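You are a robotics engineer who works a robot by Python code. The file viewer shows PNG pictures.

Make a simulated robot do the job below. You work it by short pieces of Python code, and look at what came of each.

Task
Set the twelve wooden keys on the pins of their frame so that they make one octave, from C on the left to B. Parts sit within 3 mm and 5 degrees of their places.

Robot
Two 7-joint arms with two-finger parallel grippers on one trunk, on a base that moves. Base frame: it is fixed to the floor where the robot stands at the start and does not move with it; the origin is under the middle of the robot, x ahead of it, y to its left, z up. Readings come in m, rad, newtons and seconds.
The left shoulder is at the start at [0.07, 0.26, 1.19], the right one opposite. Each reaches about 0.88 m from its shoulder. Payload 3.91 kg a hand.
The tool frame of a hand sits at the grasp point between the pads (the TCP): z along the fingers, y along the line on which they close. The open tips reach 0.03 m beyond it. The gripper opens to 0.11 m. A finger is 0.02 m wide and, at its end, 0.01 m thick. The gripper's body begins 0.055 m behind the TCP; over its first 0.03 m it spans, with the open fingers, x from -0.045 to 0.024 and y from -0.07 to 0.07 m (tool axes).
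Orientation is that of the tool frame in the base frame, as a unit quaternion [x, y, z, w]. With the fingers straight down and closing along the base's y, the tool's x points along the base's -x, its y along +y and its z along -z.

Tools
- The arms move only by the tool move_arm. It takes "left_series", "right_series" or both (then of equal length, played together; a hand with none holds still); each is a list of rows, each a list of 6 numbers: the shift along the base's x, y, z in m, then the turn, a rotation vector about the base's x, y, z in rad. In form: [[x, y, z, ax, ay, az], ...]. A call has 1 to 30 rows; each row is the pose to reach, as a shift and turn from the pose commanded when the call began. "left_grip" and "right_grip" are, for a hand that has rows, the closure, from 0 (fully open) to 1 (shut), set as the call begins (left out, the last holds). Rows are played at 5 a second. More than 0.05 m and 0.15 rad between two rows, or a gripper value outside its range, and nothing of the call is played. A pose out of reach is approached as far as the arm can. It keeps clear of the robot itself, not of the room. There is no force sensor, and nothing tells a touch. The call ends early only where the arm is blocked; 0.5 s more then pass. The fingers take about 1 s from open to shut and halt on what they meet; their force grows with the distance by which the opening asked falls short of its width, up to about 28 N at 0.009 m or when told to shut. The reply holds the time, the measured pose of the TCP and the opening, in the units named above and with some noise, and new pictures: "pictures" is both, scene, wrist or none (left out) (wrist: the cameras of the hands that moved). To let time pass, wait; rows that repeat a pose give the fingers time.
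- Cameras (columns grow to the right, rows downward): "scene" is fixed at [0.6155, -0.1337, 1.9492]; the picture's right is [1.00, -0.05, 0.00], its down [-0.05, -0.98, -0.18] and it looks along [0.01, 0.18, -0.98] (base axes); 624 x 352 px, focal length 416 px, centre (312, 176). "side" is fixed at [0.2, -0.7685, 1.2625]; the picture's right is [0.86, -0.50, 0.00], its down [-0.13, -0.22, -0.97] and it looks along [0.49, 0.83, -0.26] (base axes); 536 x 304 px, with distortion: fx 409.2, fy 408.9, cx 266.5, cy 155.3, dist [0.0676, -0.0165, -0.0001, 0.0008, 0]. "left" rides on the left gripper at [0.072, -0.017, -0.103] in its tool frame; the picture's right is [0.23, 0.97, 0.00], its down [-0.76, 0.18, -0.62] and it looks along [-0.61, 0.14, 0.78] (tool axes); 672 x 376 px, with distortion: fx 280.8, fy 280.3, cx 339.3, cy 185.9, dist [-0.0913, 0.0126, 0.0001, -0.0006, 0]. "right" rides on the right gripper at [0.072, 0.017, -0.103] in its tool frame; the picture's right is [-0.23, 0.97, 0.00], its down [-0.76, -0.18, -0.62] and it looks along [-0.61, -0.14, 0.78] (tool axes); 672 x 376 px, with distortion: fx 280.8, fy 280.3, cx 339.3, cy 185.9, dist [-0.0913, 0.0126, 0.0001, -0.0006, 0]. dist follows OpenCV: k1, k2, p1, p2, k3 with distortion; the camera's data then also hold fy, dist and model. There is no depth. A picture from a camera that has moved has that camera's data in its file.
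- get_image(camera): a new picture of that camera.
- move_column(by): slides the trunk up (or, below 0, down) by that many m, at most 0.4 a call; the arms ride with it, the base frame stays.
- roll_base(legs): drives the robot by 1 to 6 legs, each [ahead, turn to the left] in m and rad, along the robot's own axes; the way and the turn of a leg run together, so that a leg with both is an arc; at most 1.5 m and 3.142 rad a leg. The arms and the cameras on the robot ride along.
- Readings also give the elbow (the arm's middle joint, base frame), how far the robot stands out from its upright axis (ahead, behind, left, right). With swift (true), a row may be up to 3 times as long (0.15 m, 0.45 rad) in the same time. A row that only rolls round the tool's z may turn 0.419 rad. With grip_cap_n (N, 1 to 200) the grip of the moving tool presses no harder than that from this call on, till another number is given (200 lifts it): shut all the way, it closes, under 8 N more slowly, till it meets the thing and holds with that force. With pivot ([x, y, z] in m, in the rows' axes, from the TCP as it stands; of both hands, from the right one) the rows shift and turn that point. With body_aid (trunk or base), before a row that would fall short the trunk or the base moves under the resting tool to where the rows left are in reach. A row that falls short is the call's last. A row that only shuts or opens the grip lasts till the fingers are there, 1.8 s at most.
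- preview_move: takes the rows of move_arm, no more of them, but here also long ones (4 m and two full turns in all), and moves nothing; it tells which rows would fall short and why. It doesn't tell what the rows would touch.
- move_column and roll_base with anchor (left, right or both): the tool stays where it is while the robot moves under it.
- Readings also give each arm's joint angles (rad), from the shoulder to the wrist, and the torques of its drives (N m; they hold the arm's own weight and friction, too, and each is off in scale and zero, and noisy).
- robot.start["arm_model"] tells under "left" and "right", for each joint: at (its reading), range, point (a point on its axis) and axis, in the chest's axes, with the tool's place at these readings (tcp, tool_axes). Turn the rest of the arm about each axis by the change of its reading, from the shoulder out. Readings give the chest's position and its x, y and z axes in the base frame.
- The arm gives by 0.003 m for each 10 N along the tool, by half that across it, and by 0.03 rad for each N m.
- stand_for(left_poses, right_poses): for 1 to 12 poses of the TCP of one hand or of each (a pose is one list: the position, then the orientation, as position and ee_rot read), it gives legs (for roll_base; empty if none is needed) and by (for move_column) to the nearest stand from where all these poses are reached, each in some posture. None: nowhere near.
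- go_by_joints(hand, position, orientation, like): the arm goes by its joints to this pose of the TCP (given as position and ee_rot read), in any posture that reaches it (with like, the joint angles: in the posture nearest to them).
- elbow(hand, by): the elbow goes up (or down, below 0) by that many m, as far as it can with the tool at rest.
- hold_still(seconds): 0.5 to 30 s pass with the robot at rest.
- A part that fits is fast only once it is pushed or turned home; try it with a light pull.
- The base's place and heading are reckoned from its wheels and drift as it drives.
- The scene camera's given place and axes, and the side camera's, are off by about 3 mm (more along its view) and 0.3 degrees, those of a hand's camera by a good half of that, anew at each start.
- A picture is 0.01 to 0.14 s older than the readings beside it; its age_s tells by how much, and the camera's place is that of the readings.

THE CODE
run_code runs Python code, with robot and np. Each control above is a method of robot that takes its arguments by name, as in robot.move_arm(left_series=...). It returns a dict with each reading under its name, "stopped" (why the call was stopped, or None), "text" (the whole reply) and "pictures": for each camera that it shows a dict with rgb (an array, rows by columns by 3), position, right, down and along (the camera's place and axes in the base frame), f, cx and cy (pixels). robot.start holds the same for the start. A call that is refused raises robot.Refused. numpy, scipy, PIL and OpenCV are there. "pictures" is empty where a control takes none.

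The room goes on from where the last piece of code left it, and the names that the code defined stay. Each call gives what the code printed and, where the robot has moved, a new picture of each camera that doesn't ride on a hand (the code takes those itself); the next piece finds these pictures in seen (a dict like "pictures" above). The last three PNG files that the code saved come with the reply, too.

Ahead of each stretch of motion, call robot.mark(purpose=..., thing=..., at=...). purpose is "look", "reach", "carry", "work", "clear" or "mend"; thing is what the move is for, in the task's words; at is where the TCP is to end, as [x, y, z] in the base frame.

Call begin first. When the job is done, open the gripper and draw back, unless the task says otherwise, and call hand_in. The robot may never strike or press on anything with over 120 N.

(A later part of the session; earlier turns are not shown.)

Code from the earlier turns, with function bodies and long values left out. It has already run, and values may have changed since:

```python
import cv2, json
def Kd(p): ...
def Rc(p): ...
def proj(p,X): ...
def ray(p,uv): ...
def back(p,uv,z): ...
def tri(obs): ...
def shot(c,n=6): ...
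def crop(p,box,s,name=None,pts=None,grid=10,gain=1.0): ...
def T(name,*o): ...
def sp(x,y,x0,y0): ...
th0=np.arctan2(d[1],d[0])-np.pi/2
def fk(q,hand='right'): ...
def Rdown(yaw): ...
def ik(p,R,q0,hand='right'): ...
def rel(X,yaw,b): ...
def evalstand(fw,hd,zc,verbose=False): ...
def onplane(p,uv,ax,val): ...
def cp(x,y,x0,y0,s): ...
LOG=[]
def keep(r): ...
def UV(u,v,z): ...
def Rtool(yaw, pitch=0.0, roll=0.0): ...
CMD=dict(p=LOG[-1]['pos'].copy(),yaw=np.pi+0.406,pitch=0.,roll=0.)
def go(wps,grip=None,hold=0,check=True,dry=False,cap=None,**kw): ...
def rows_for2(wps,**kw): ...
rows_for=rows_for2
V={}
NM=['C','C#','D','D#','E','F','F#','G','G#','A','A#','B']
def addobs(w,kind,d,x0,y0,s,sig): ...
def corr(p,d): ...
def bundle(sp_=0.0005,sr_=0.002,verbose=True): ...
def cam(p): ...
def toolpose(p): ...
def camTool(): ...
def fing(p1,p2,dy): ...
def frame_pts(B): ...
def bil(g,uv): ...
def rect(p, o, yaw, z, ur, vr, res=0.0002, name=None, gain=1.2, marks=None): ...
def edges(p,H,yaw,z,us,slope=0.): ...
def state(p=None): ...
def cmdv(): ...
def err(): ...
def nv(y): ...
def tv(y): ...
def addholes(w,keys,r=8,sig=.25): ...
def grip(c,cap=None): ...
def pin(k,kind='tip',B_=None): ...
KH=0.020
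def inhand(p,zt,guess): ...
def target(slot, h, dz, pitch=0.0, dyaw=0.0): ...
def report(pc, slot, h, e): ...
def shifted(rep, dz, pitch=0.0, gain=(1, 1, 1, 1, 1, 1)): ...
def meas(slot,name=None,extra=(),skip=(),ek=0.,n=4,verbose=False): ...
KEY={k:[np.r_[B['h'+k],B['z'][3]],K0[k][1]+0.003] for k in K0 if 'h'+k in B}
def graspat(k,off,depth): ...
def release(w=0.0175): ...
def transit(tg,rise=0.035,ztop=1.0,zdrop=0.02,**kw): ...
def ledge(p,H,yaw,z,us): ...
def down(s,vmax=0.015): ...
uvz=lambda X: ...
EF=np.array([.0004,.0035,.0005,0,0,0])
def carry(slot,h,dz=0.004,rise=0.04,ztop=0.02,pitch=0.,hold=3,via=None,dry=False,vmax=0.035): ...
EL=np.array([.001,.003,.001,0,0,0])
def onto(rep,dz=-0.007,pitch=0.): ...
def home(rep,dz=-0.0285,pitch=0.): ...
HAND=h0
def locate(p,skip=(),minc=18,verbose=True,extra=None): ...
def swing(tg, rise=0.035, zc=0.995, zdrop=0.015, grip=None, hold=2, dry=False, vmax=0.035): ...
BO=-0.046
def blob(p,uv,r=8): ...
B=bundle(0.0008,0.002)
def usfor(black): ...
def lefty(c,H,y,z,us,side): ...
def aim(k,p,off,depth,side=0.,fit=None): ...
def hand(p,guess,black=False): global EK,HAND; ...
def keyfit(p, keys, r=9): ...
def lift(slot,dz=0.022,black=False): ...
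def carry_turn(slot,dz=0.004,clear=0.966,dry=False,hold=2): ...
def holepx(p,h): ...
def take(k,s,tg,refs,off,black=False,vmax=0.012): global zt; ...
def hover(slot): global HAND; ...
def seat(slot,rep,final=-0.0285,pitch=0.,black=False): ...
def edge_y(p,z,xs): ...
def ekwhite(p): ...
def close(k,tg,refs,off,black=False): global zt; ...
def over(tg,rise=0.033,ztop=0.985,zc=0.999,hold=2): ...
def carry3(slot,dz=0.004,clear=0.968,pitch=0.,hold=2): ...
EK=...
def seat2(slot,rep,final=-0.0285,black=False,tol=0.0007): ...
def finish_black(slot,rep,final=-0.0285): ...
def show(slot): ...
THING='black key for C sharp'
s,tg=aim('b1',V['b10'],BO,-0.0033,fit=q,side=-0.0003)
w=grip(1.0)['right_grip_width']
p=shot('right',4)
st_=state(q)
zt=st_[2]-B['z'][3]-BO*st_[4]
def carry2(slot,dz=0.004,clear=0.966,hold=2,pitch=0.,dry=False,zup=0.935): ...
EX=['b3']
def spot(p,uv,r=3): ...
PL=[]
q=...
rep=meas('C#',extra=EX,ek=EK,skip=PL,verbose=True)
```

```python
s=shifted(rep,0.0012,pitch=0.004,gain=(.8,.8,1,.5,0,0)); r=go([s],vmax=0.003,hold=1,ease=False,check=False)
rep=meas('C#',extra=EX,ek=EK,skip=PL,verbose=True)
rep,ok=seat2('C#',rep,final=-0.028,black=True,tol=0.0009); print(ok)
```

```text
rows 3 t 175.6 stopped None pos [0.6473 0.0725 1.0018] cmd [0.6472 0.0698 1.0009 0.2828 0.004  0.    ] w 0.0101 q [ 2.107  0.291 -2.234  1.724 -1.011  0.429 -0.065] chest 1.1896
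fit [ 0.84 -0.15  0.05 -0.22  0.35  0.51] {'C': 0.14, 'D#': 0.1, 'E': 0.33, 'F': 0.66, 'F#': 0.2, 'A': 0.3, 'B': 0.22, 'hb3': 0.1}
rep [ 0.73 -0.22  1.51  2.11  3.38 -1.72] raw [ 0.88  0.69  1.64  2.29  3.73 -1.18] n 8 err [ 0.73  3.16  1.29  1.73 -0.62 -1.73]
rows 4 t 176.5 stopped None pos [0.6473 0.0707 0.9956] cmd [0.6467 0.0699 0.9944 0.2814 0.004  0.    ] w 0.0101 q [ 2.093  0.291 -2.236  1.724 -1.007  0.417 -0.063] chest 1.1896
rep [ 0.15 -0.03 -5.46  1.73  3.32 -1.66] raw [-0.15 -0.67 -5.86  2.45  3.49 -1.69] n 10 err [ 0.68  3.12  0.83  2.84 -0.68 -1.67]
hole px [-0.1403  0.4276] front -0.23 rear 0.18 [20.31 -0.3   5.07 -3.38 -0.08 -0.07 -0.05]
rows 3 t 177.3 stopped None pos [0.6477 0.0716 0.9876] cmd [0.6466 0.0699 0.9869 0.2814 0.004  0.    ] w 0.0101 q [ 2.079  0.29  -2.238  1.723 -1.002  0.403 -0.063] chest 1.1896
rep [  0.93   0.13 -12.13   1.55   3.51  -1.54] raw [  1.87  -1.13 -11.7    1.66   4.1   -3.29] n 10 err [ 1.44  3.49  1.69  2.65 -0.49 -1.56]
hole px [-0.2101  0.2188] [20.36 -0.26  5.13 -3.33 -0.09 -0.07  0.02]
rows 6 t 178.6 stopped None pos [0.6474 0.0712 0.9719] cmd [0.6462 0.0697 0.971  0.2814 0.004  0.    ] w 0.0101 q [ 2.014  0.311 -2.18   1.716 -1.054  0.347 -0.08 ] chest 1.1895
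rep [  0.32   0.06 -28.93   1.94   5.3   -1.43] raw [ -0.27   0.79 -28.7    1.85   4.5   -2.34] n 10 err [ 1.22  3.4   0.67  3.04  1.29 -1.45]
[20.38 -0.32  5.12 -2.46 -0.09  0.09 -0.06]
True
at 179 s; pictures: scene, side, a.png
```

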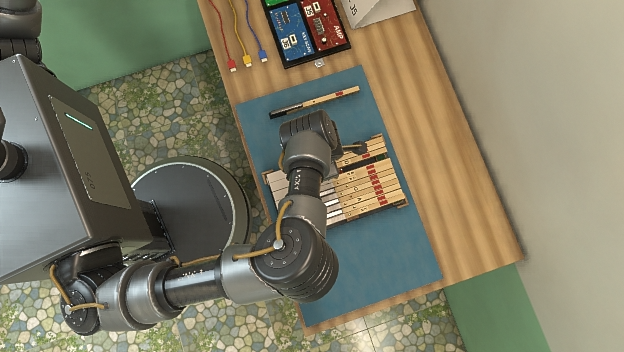

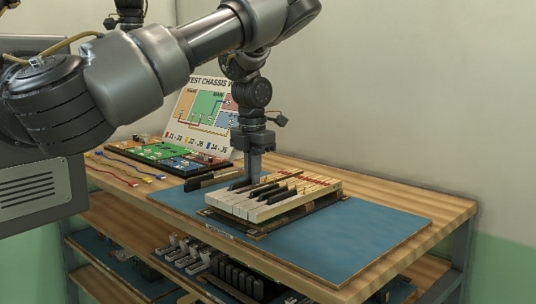

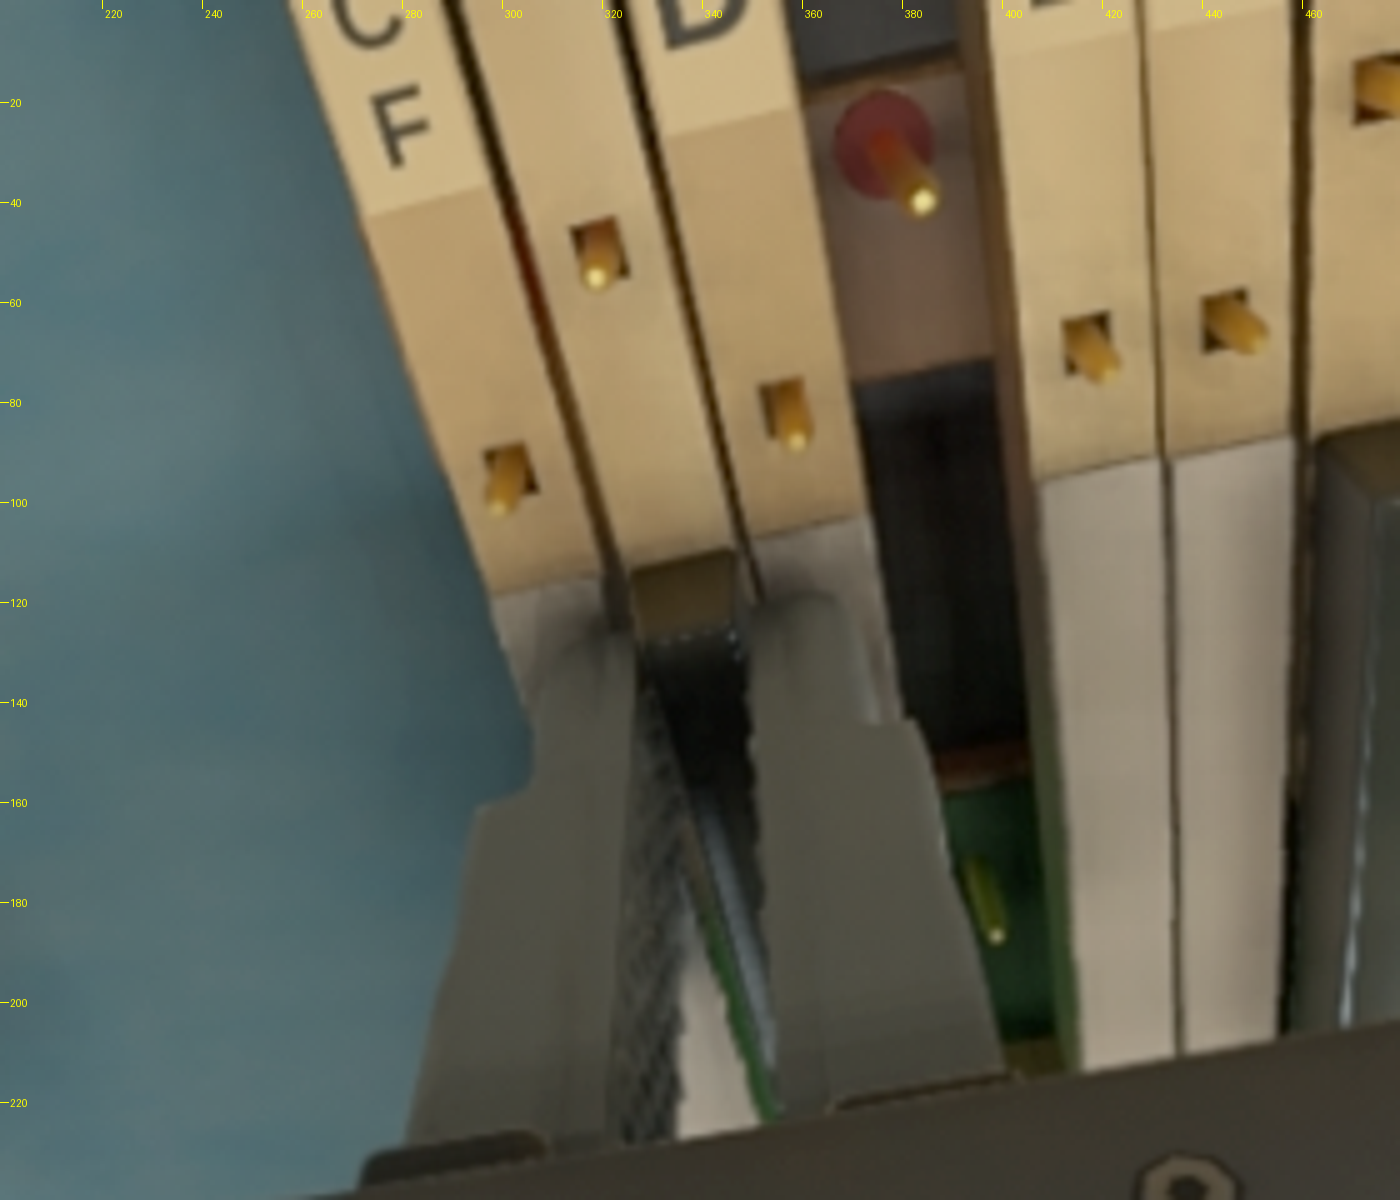

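```python
release(0.017)
THING='black key for D sharp'
KEY['b3'][1]=0.262
robot.mark(purpose='reach',thing=THING,at=graspat('b3',BO,-0.003)[:3].tolist())
r=over(graspat('b3',BO,-0.024)-EL,rise=0.024)
V['b30']=shot('right',4); q=keyfit(V['b30'],['b3'],r=10)
s,tg=aim('b3',V['b30'],BO,-0.0033,fit=q,side=-0.0003)
crop(V['b30'],(0,0,672,376),2,'a.png',grid=50,pts=proj(cam(q),[KEY[k][0] for k in ['b3']]+[pin(k) for k in NM]))
```

```text
grip 0.0169 t 179.4 None
rows 10 t 181.7 stopped None pos [0.5971 0.2358 0.9646] cmd [0.5958 0.2346 0.9644 0.262  0.     0.    ] w 0.0169 q [ 1.93  -0.108 -2.114  1.323 -1.087  0.482  0.019] chest 1.1894
keyfit [-0.98  0.26  0.08 -0.27 -0.74 -0.41] [0.04]
b3 hole moved [ 0.01 -0.02  0.  ] dyaw -0.0005 edge 5.93 rms 0.031 16
E [0.72 1.49 0.48] [ 5.2  1.8 -3.2]
at 182 s; pictures: scene, side, a.png
```

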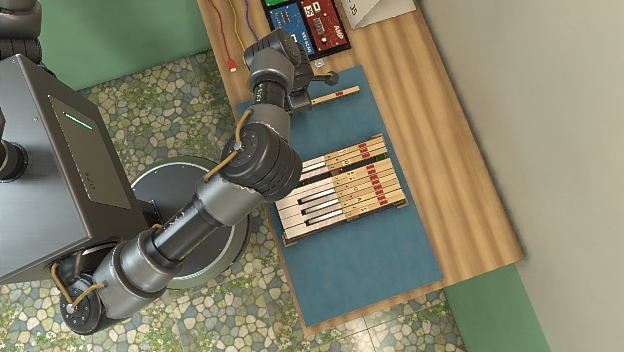

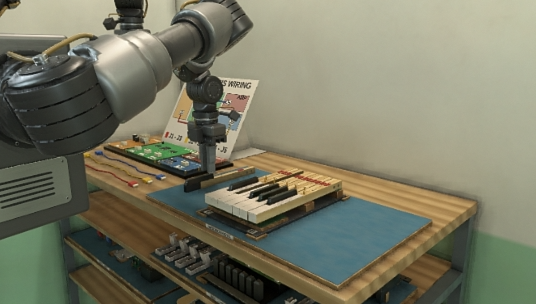

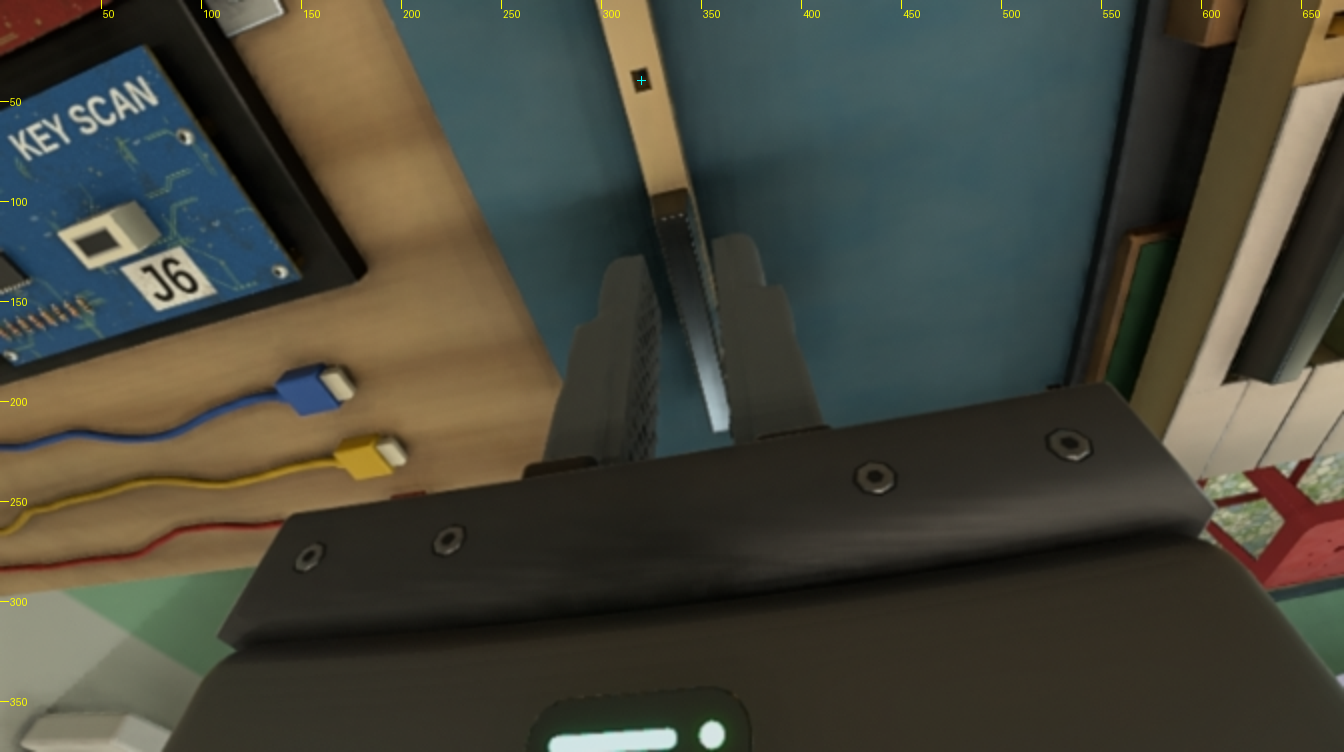

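```python
s[2]-=0.0003
w=take('b3',s,tg,['b3'],BO,True,vmax=0.009)
zc_=CMD['p'][2]+0.0009-B['z'][3]; print('zt',zt,'by command',zc_); zt=(zt+zc_)/2; hand(V['b3_g'],-BO,True)
EX=[]
if 0.008<w<0.0115:
    r=carry2('D#',clear=0.968)
    if r: rep,dp=hover('D#'); show('D#')
```

```text
rows 4 t 182.8 stopped None pos [0.5975 0.2375 0.9435] cmd [0.5961 0.2358 0.944  0.2615 0.     0.    ] w 0.0169 q [ 1.888 -0.119 -2.128  1.304 -1.072  0.454  0.019] chest 1.1894
grip 0.0099 t 183.4 None
keyfit [ 0.57  0.46  0.25 -0.44  0.43  0.18] [0.03]
grasp off [ 0.03  0.2  -1.55  3.93  3.1  -4.9 ]
in hand [45.83 -0.12 32.39] uv [320.3614  50.4137] yaw 0.0046 edge -5.85 rms 0.031 17
zt 0.032390356702194756 by command 0.033920675249279886
in hand [45.67 -0.21 33.16] uv [320.3614  50.4137] yaw 0.0045 edge -5.89 rms 0.03 17
rows 14 t 186.6 stopped None w 0.0099 q [ 2.08   0.384 -2.166  1.742 -1.11   0.396 -0.129]
hole px [-0.1546  0.0927]
fit [ 0.16  0.95  1.07 -1.36 -1.61  0.25] {'C': 0.45, 'C#': 0.23, 'D': 0.26, 'E': 0.15, 'F': 0.29, 'F#': 0.3, 'G': 0.19, 'G#': 0.05, 'A': 1.25, 'B': 0.32}
rep [ 0.9  -2.    5.69 -8.07  2.49 -0.82] raw [ 2.45 -2.42  5.89 -6.87  3.56 -2.2 ] n 10 err [ 1.68  1.92  2.08 -3.52  2.49 -0.81]
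at 187 s; pictures: scene, side, a.png, b.png
```

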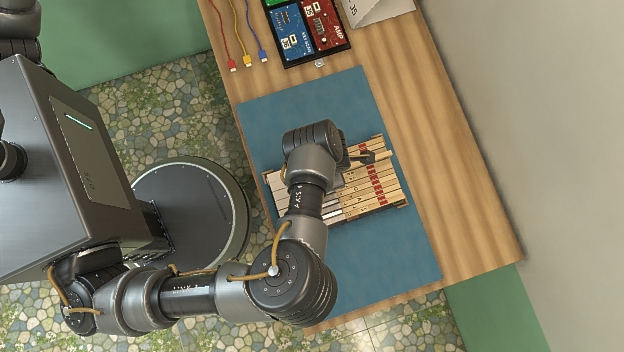

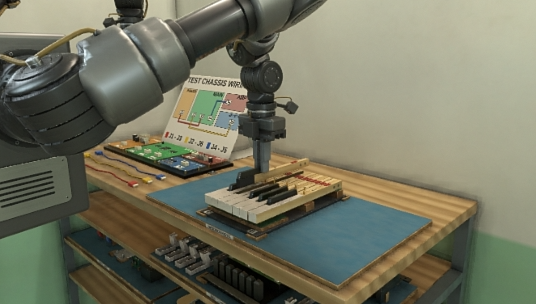

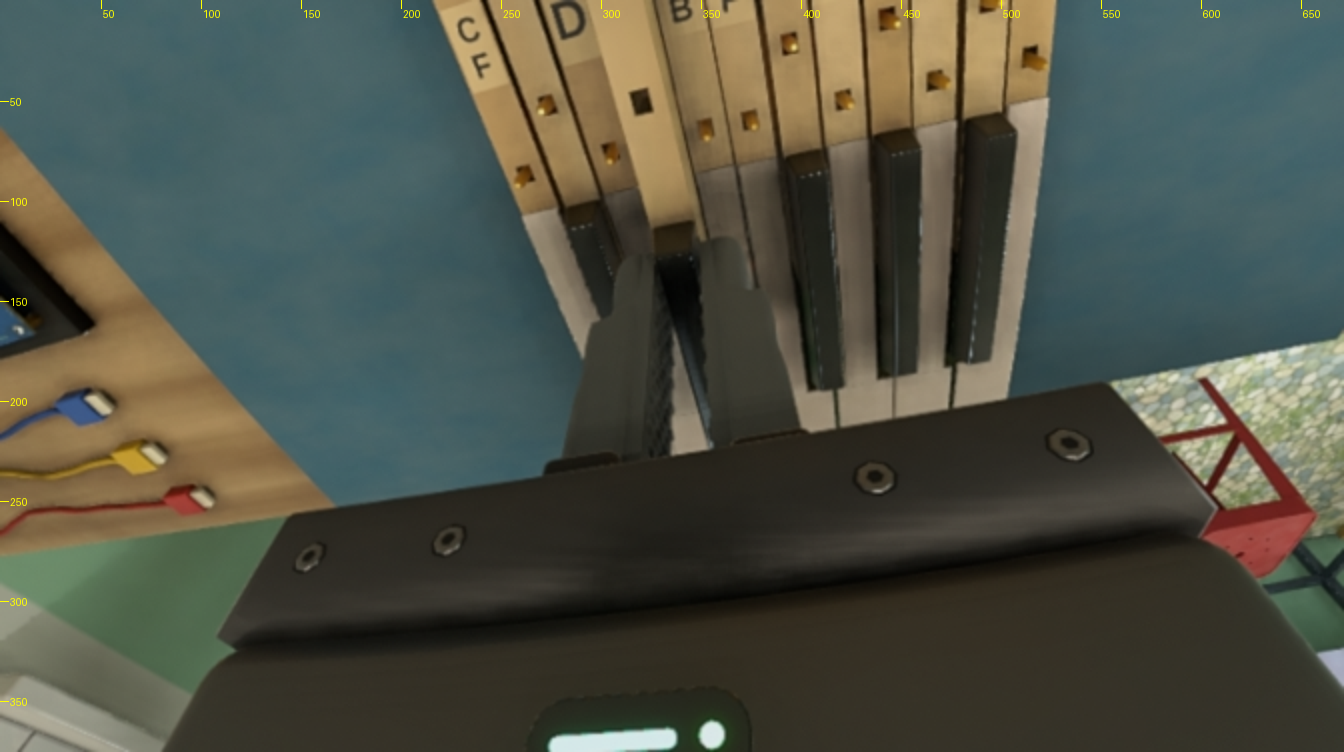

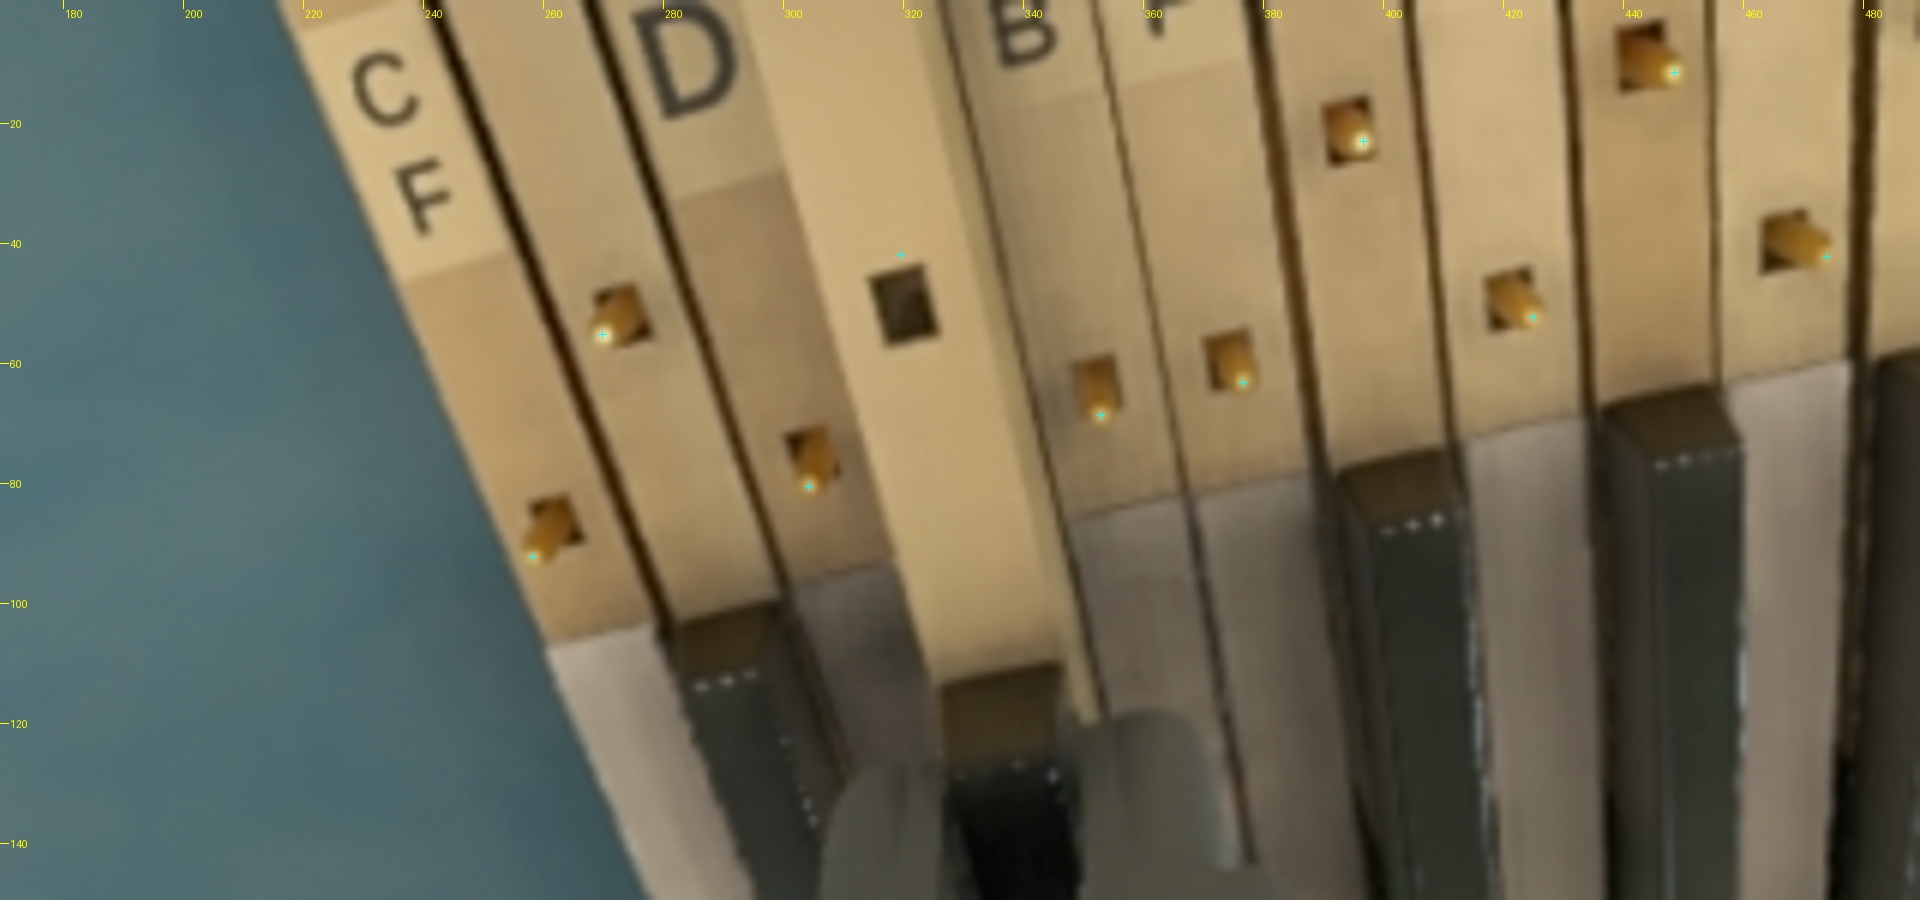

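```python
EK=0.003
rep=meas('D#',extra=EX,ek=EK,skip=PL)
s=shifted(rep,0.0018,gain=(.7,.7,1,.55,0,0)); r=go([s],vmax=0.003,hold=1,ease=False,check=False)
rep=meas('D#',extra=EX,ek=EK,skip=PL,verbose=True)
rep,ok=seat2('D#',rep,final=-0.028,black=True,tol=0.0009); print(ok)
```

```text
rep [ 0.9  -2.    5.69 -6.49  2.52 -0.85] raw [ 2.45 -2.42  5.89 -5.32  3.56 -2.2 ] n 10 err [ 1.68  1.92  2.07 -3.49  2.52 -0.84]
rows 3 t 187.4 stopped None pos [0.6545 0.0458 1.0025] cmd [0.654  0.0439 1.0007 0.2829 0.     0.    ] w 0.0099 q [ 2.072  0.379 -2.166  1.744 -1.105  0.391 -0.131] chest 1.1909
fit [ 1.24 -0.29  0.26 -0.2   0.85 -0.07] {'C': 0.57, 'C#': 0.14, 'D': 0.26, 'E': 0.24, 'F': 0.15, 'F#': 0.44, 'G': 0.39, 'G#': 0.31, 'A': 0.92, 'B': 0.27}
rep [ 0.13  1.24  2.07  2.44 -1.33 -0.5 ] raw [ 0.41  2.56  2.44  1.86 -0.99  0.06] n 10 err [ 1.3   3.45  2.51  1.87 -1.33 -0.49]
rows 2 t 188.0 stopped None pos [0.6542 0.0457 1.0018] cmd [0.6542 0.043  1.0001 0.2817 0.     0.    ] w 0.0099 q [ 2.072  0.382 -2.166  1.745 -1.105  0.387 -0.133] chest 1.1909
rep [-0.06 -0.24  0.86  1.79  1.1  -1.37] raw [-0.69  0.48  0.87  3.29  0.77 -1.54] n 10 err [ 1.23  2.95  1.76  2.45  1.09 -1.37]
rows 3 t 188.7 stopped None pos [0.6547 0.0443 0.9955] cmd [0.6542 0.0432 0.9943 0.2804 0.     0.    ] w 0.0099 q [ 2.059  0.382 -2.168  1.751 -1.1    0.375 -0.129] chest 1.1909
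rep [-0.59  0.22 -4.72  1.71  1.49 -0.37] raw [-0.25 -0.52 -4.76  1.34  2.06 -1.22] n 10 err [ 0.6   2.96  2.03  3.62  1.48 -0.38]
hole px [-0.1419 -0.0365] front 0.03 rear 0.43 [20.03 -0.62  5.33 -2.83 -0.21 -0.01 -0.02]
rows 4 t 189.9 stopped None pos [0.6561 0.0446 0.9856] cmd [0.6545 0.0432 0.986  0.2804 0.     0.    ] w 0.0099 q [ 2.04   0.38  -2.171  1.745 -1.093  0.358 -0.129] chest 1.1909
rep [  0.02   0.32 -14.72   2.48  -1.01  -0.37] raw [  0.49  -0.49 -15.78  -0.52  -0.72  -1.27] n 9 err [ 0.98  3.25  0.42  4.39 -1.01 -0.37]
hole px [-0.3616  0.2401] [20.42 -0.93  5.56 -2.36 -0.1  -0.05 -0.01]
rows 5 t 190.9 stopped None pos [0.6551 0.045  0.9757] cmd [0.6545 0.043  0.9727 0.2804 0.     0.    ] w 0.0099 q [ 2.018  0.38  -2.173  1.745 -1.084  0.335 -0.124] chest 1.1909
rep [ -0.2    0.48 -25.81   1.28   2.43  -2.85] raw [ -0.15   1.11 -25.9    1.93   2.49  -3.26] n 10 err [ 0.47  3.64  2.45  3.19  2.42 -2.86]
[19.89 -0.59  5.68 -2.13  0.04  0.11 -0.16]
False
at 191 s; pictures: scene, side, a.png
```

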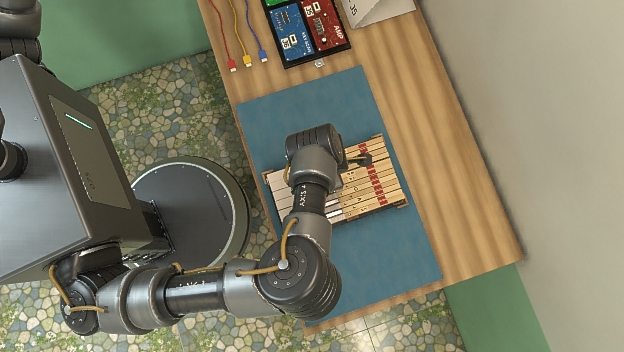

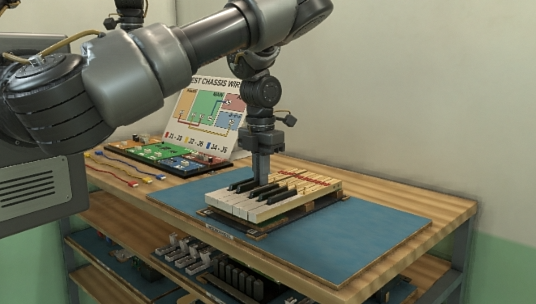

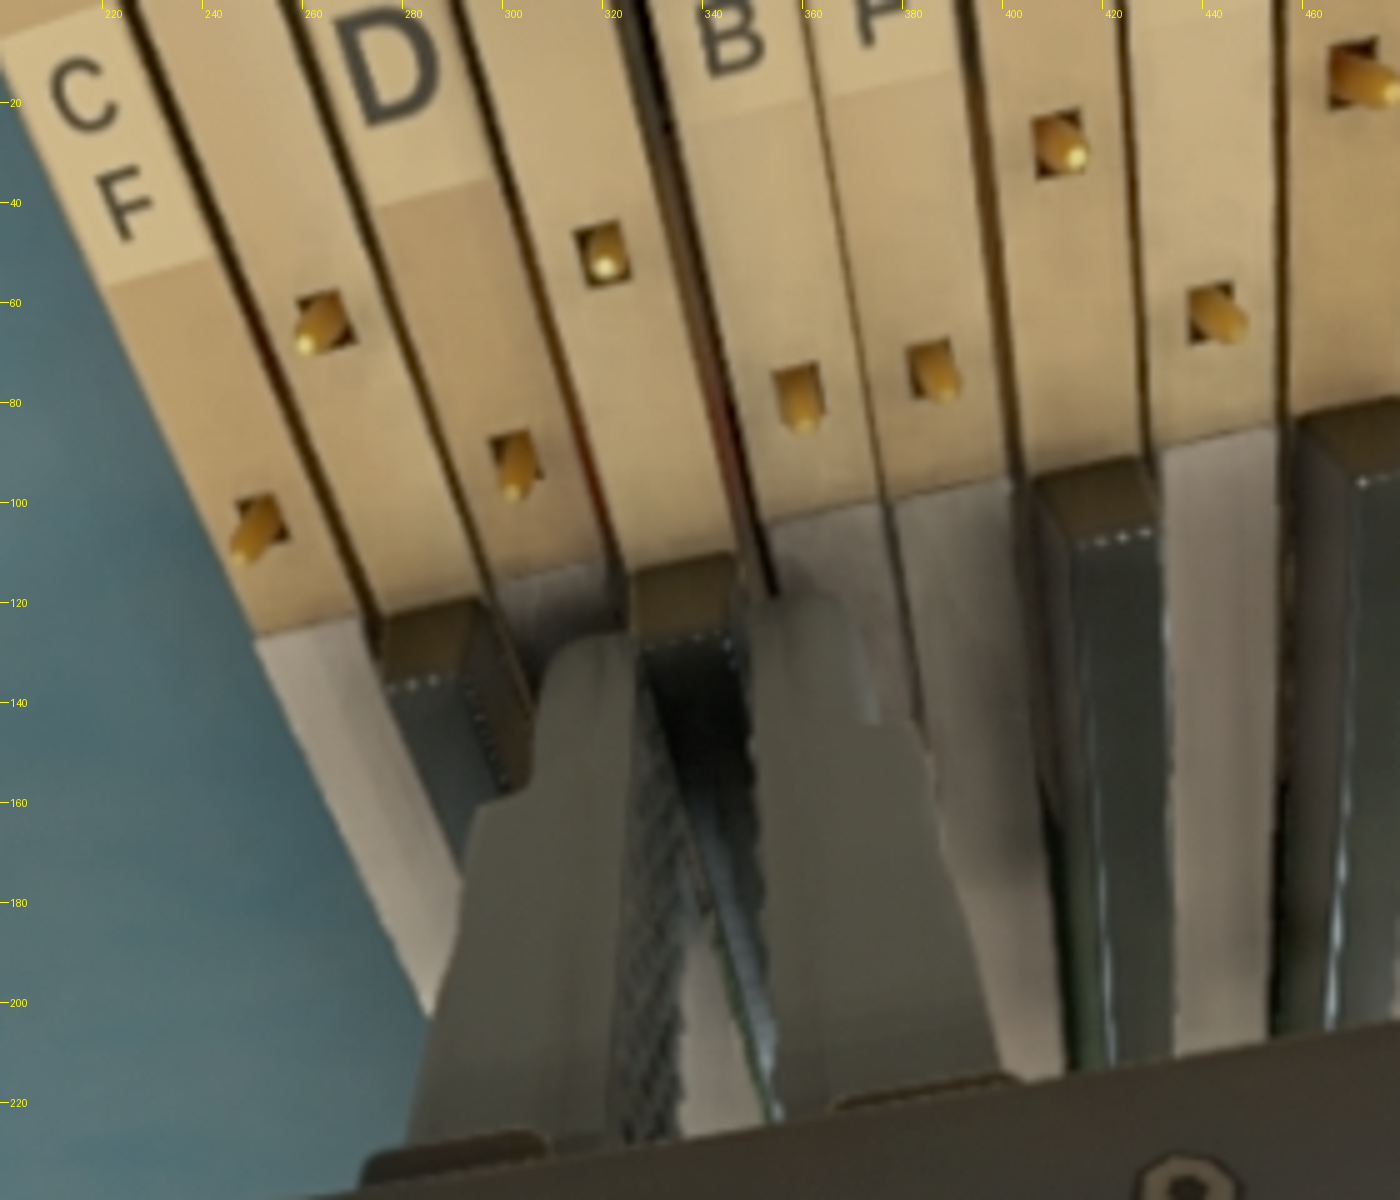

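```python
s=shifted(rep,-0.0278,gain=(.3,.5,1,0,0,0)); r=go([s],vmax=0.003,hold=1,check=False)
rep=meas('D#','D#_in2',extra=EX,ek=EK,skip=PL); print(LOG[-1]['tq'])
if rep[2]<-0.0268:
    release(0.017); V['D#_rel']=shot('right',4)
    crop(V['D#_rel'],(200,0,540,240),5,'a.png',gain=1.3,grid=20)
sd_=shot('side',6); crop(sd_,(195,160,355,245),10,'b.png',gain=1.2)
```

```text
rows 2 t 191.5 stopped None pos [0.6555 0.0457 0.9717] cmd [0.6546 0.0428 0.9707 0.2804 0.     0.    ] w 0.0099 q [ 2.012  0.38  -2.175  1.744 -1.08   0.33  -0.126] chest 1.1909
rep [ -0.04   0.53 -28.63   1.6    1.7   -0.99] raw [  0.43  -0.17 -28.36   1.17   1.65  -1.67] n 10 err [ 0.55  3.84  1.66  3.51  1.7  -0.99]
[20.3  -1.24  5.36 -2.12 -0.13 -0.11 -0.01]
grip 0.0166 t 192.3 None
at 192 s; pictures: scene, side, a.png, b.png
```

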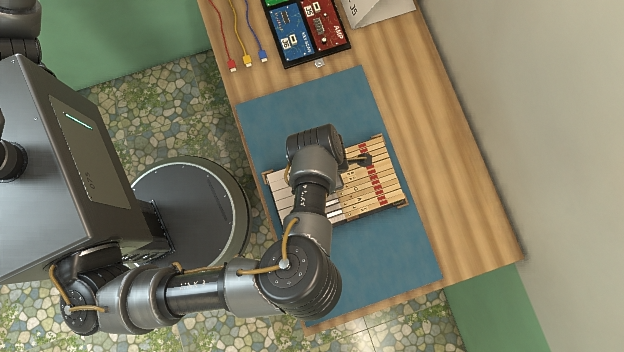

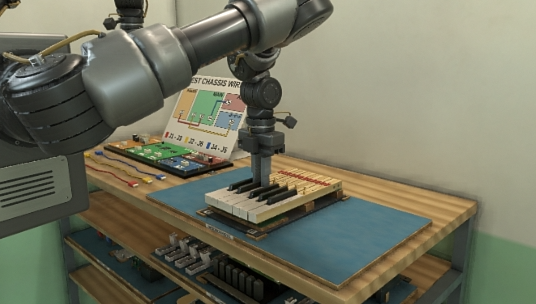

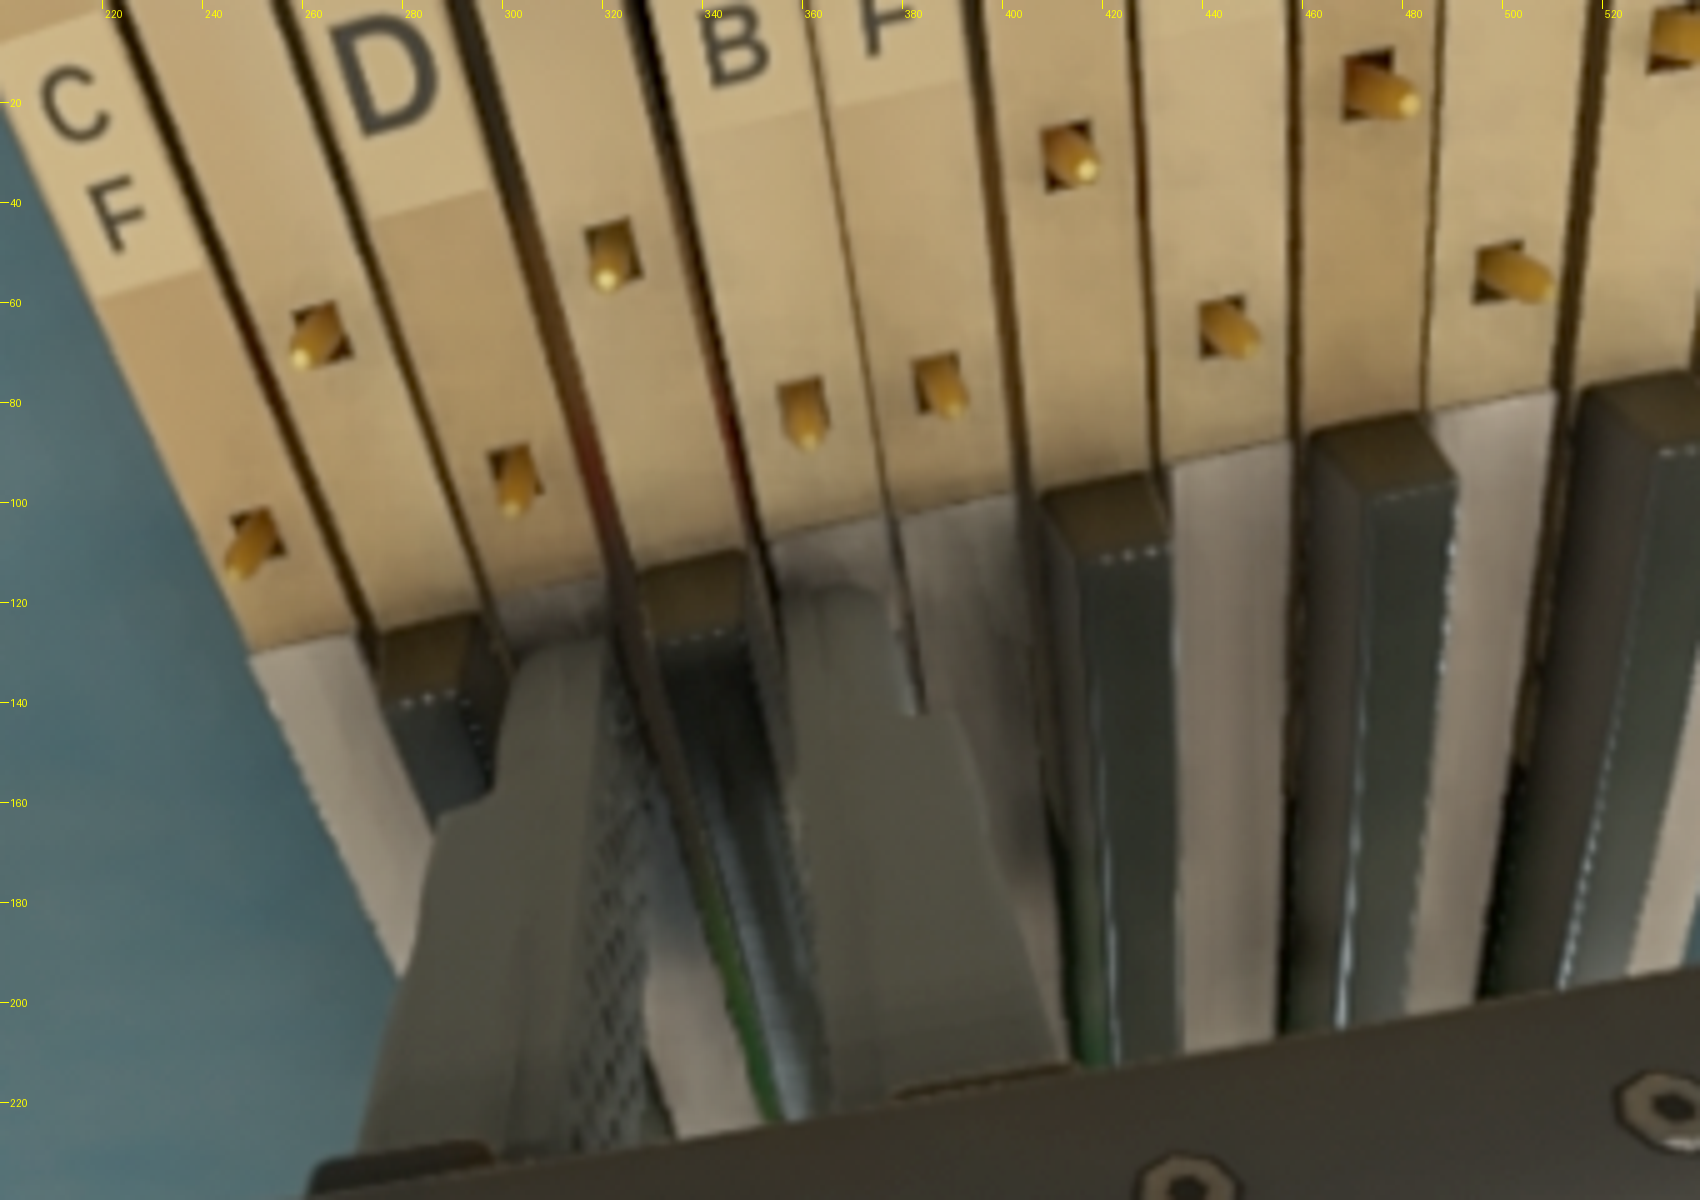

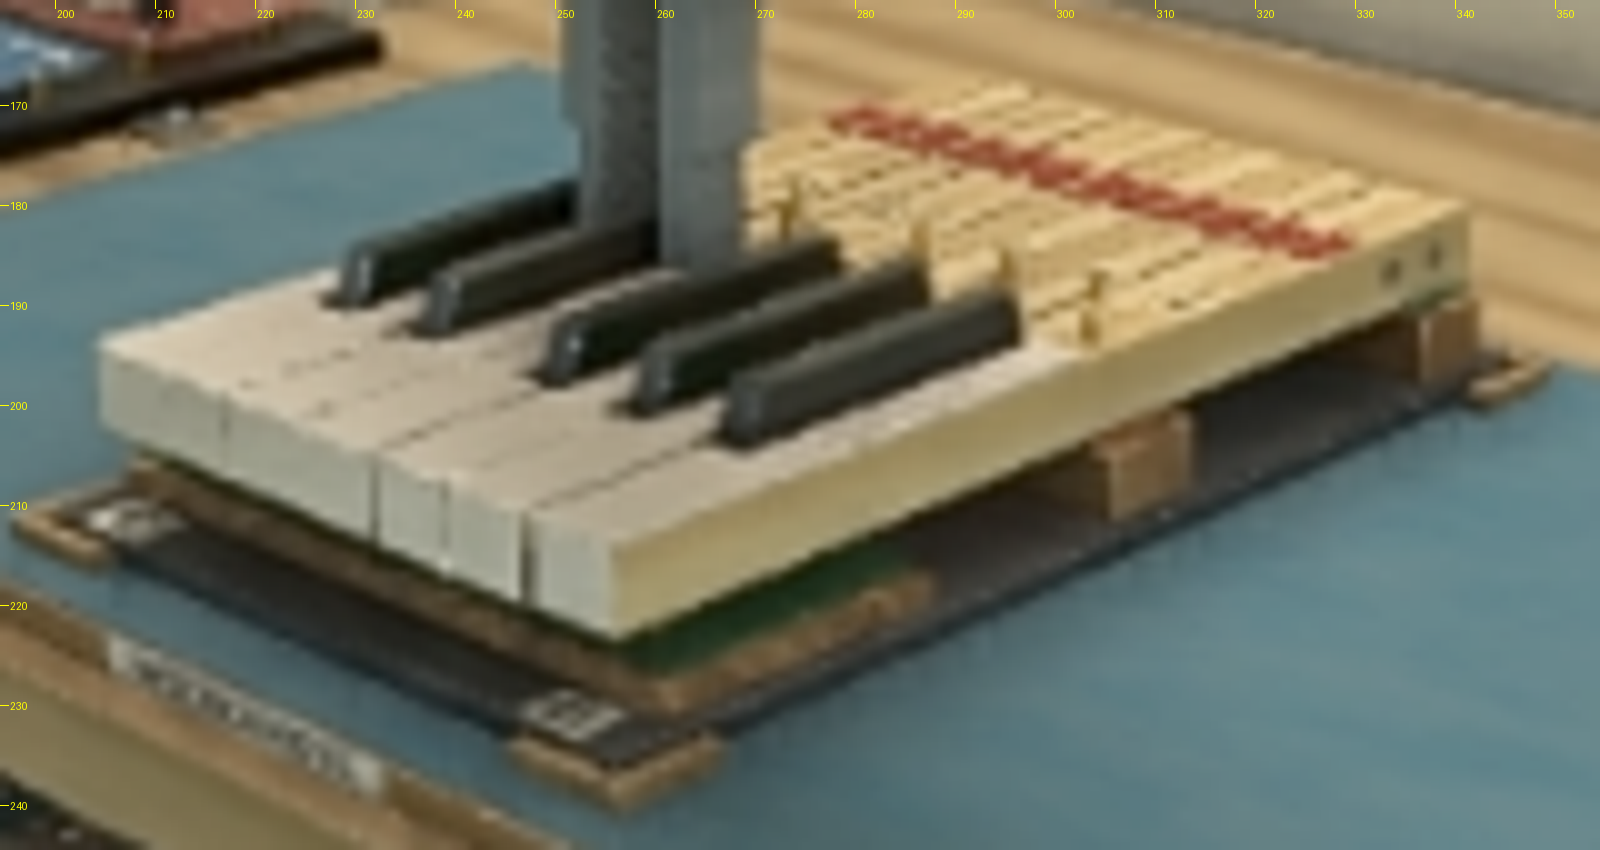

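```python
end=np.r_[UV(0.45,-0.27,1.14),CMD['yaw'],0,0]
robot.mark(purpose='clear',thing='keys on their frame',at=end[:3].tolist())
s=cmdv(); up=s.copy(); up[2]+=0.03; up[4:]=0; m=up.copy(); m[2]=1.06
r=go([up,m],vmax=0.03)
V['fin']=shot('right',6)
mid=(m+end)/2; mid[2]=1.125
r=go([mid,end],grip=0.0,vmax=0.035)
q=locate(V['fin'],minc=10)
o=np.r_[B['F'][:2],0]
rect(cam(q),o,B['F'][2],0.9395,(-0.175,0.05),(-0.1,0.1),res=0.0002,name='a.png')
S2=shot('scene',8); D2=shot('side',8)
rect(S2,np.array([0.6875,0.0215,0]),th0,0.9415,(-0.19,0.17),(-0.12,0.12),res=0.0003,name='b.png')
crop(D2,(195,160,355,245),10,'c.png',gain=1.2)
print(r['text'])
```

```text
rows 4 t 193.5 stopped None pos [0.6554 0.0455 1.0616] cmd [0.6546 0.0428 1.06   0.2804 0.     0.    ] w 0.0166 q [ 2.183  0.375 -2.143  1.717 -1.169  0.513 -0.164] chest 1.1882
rows 9 t 195.8 stopped None pos [ 0.5091 -0.1351  1.1406] cmd [ 0.5066 -0.1369  1.14    0.2804  0.      0.    ] w 0.1101 q [ 2.637  0.853 -2.044  2.457 -1.29   0.703  0.091] chest 1.1898
fit [ 0.09  0.85  0.2  -1.19 -1.02  0.19] {'C': 0.2, 'C#': 0.24, 'D': 0.13, 'D#': 0.34, 'E': 0.24, 'F': 0.16, 'F#': 0.31, 'G': 0.11, 'A': 0.1, 'B': 0.92}
clock: 195.8
left_position: [0.487, 0.4997, 1.2006]
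left_ee_rot: [-0.203, 0.979, 0.0, 0.0]
left_grip_width: 0.1099
left_joint angles: [2.388, 0.358, -2.262, 1.337, -1.463, 0.805, 2.323]
left_joint torques: [13.57, -0.85, 6.07, -1.01, 0.17, 0.09, 0.09]
left_elbow: [0.2394, 0.4856, 1.4419]
right_position: [0.5091, -0.1351, 1.1406]
right_ee_rot: [0.99, 0.141, 0.0, 0.002]
right_grip_width: 0.1101
right_joint angles: [2.637, 0.853, -2.044, 2.457, -1.29, 0.703, 0.091]
right_joint torques: [10.45, -8.11, 4.21, -4.26, -0.24, 0.19, -0.09]
right_elbow: [0.4801, -0.3811, 1.4179]
right joints allow a turn about the tool's z of: [2.793, -2.967]
trunk travel left (down, up): [-0.7, 0.24]
robot x, y, heading: [0.0776, 0.0164, 0.406]
stands out: [0.621, 0.284, 0.454, 0.604]
chest position: [0.0799, 0.0159, 1.1898]
chest axes: [[0.9186, 0.3952, -0.0005], [-0.3952, 0.9186, 0.0], [0.0005, 0.0002, 1.0]]
at 196 s; pictures: scene, side, a.png, b.png, c.png
```

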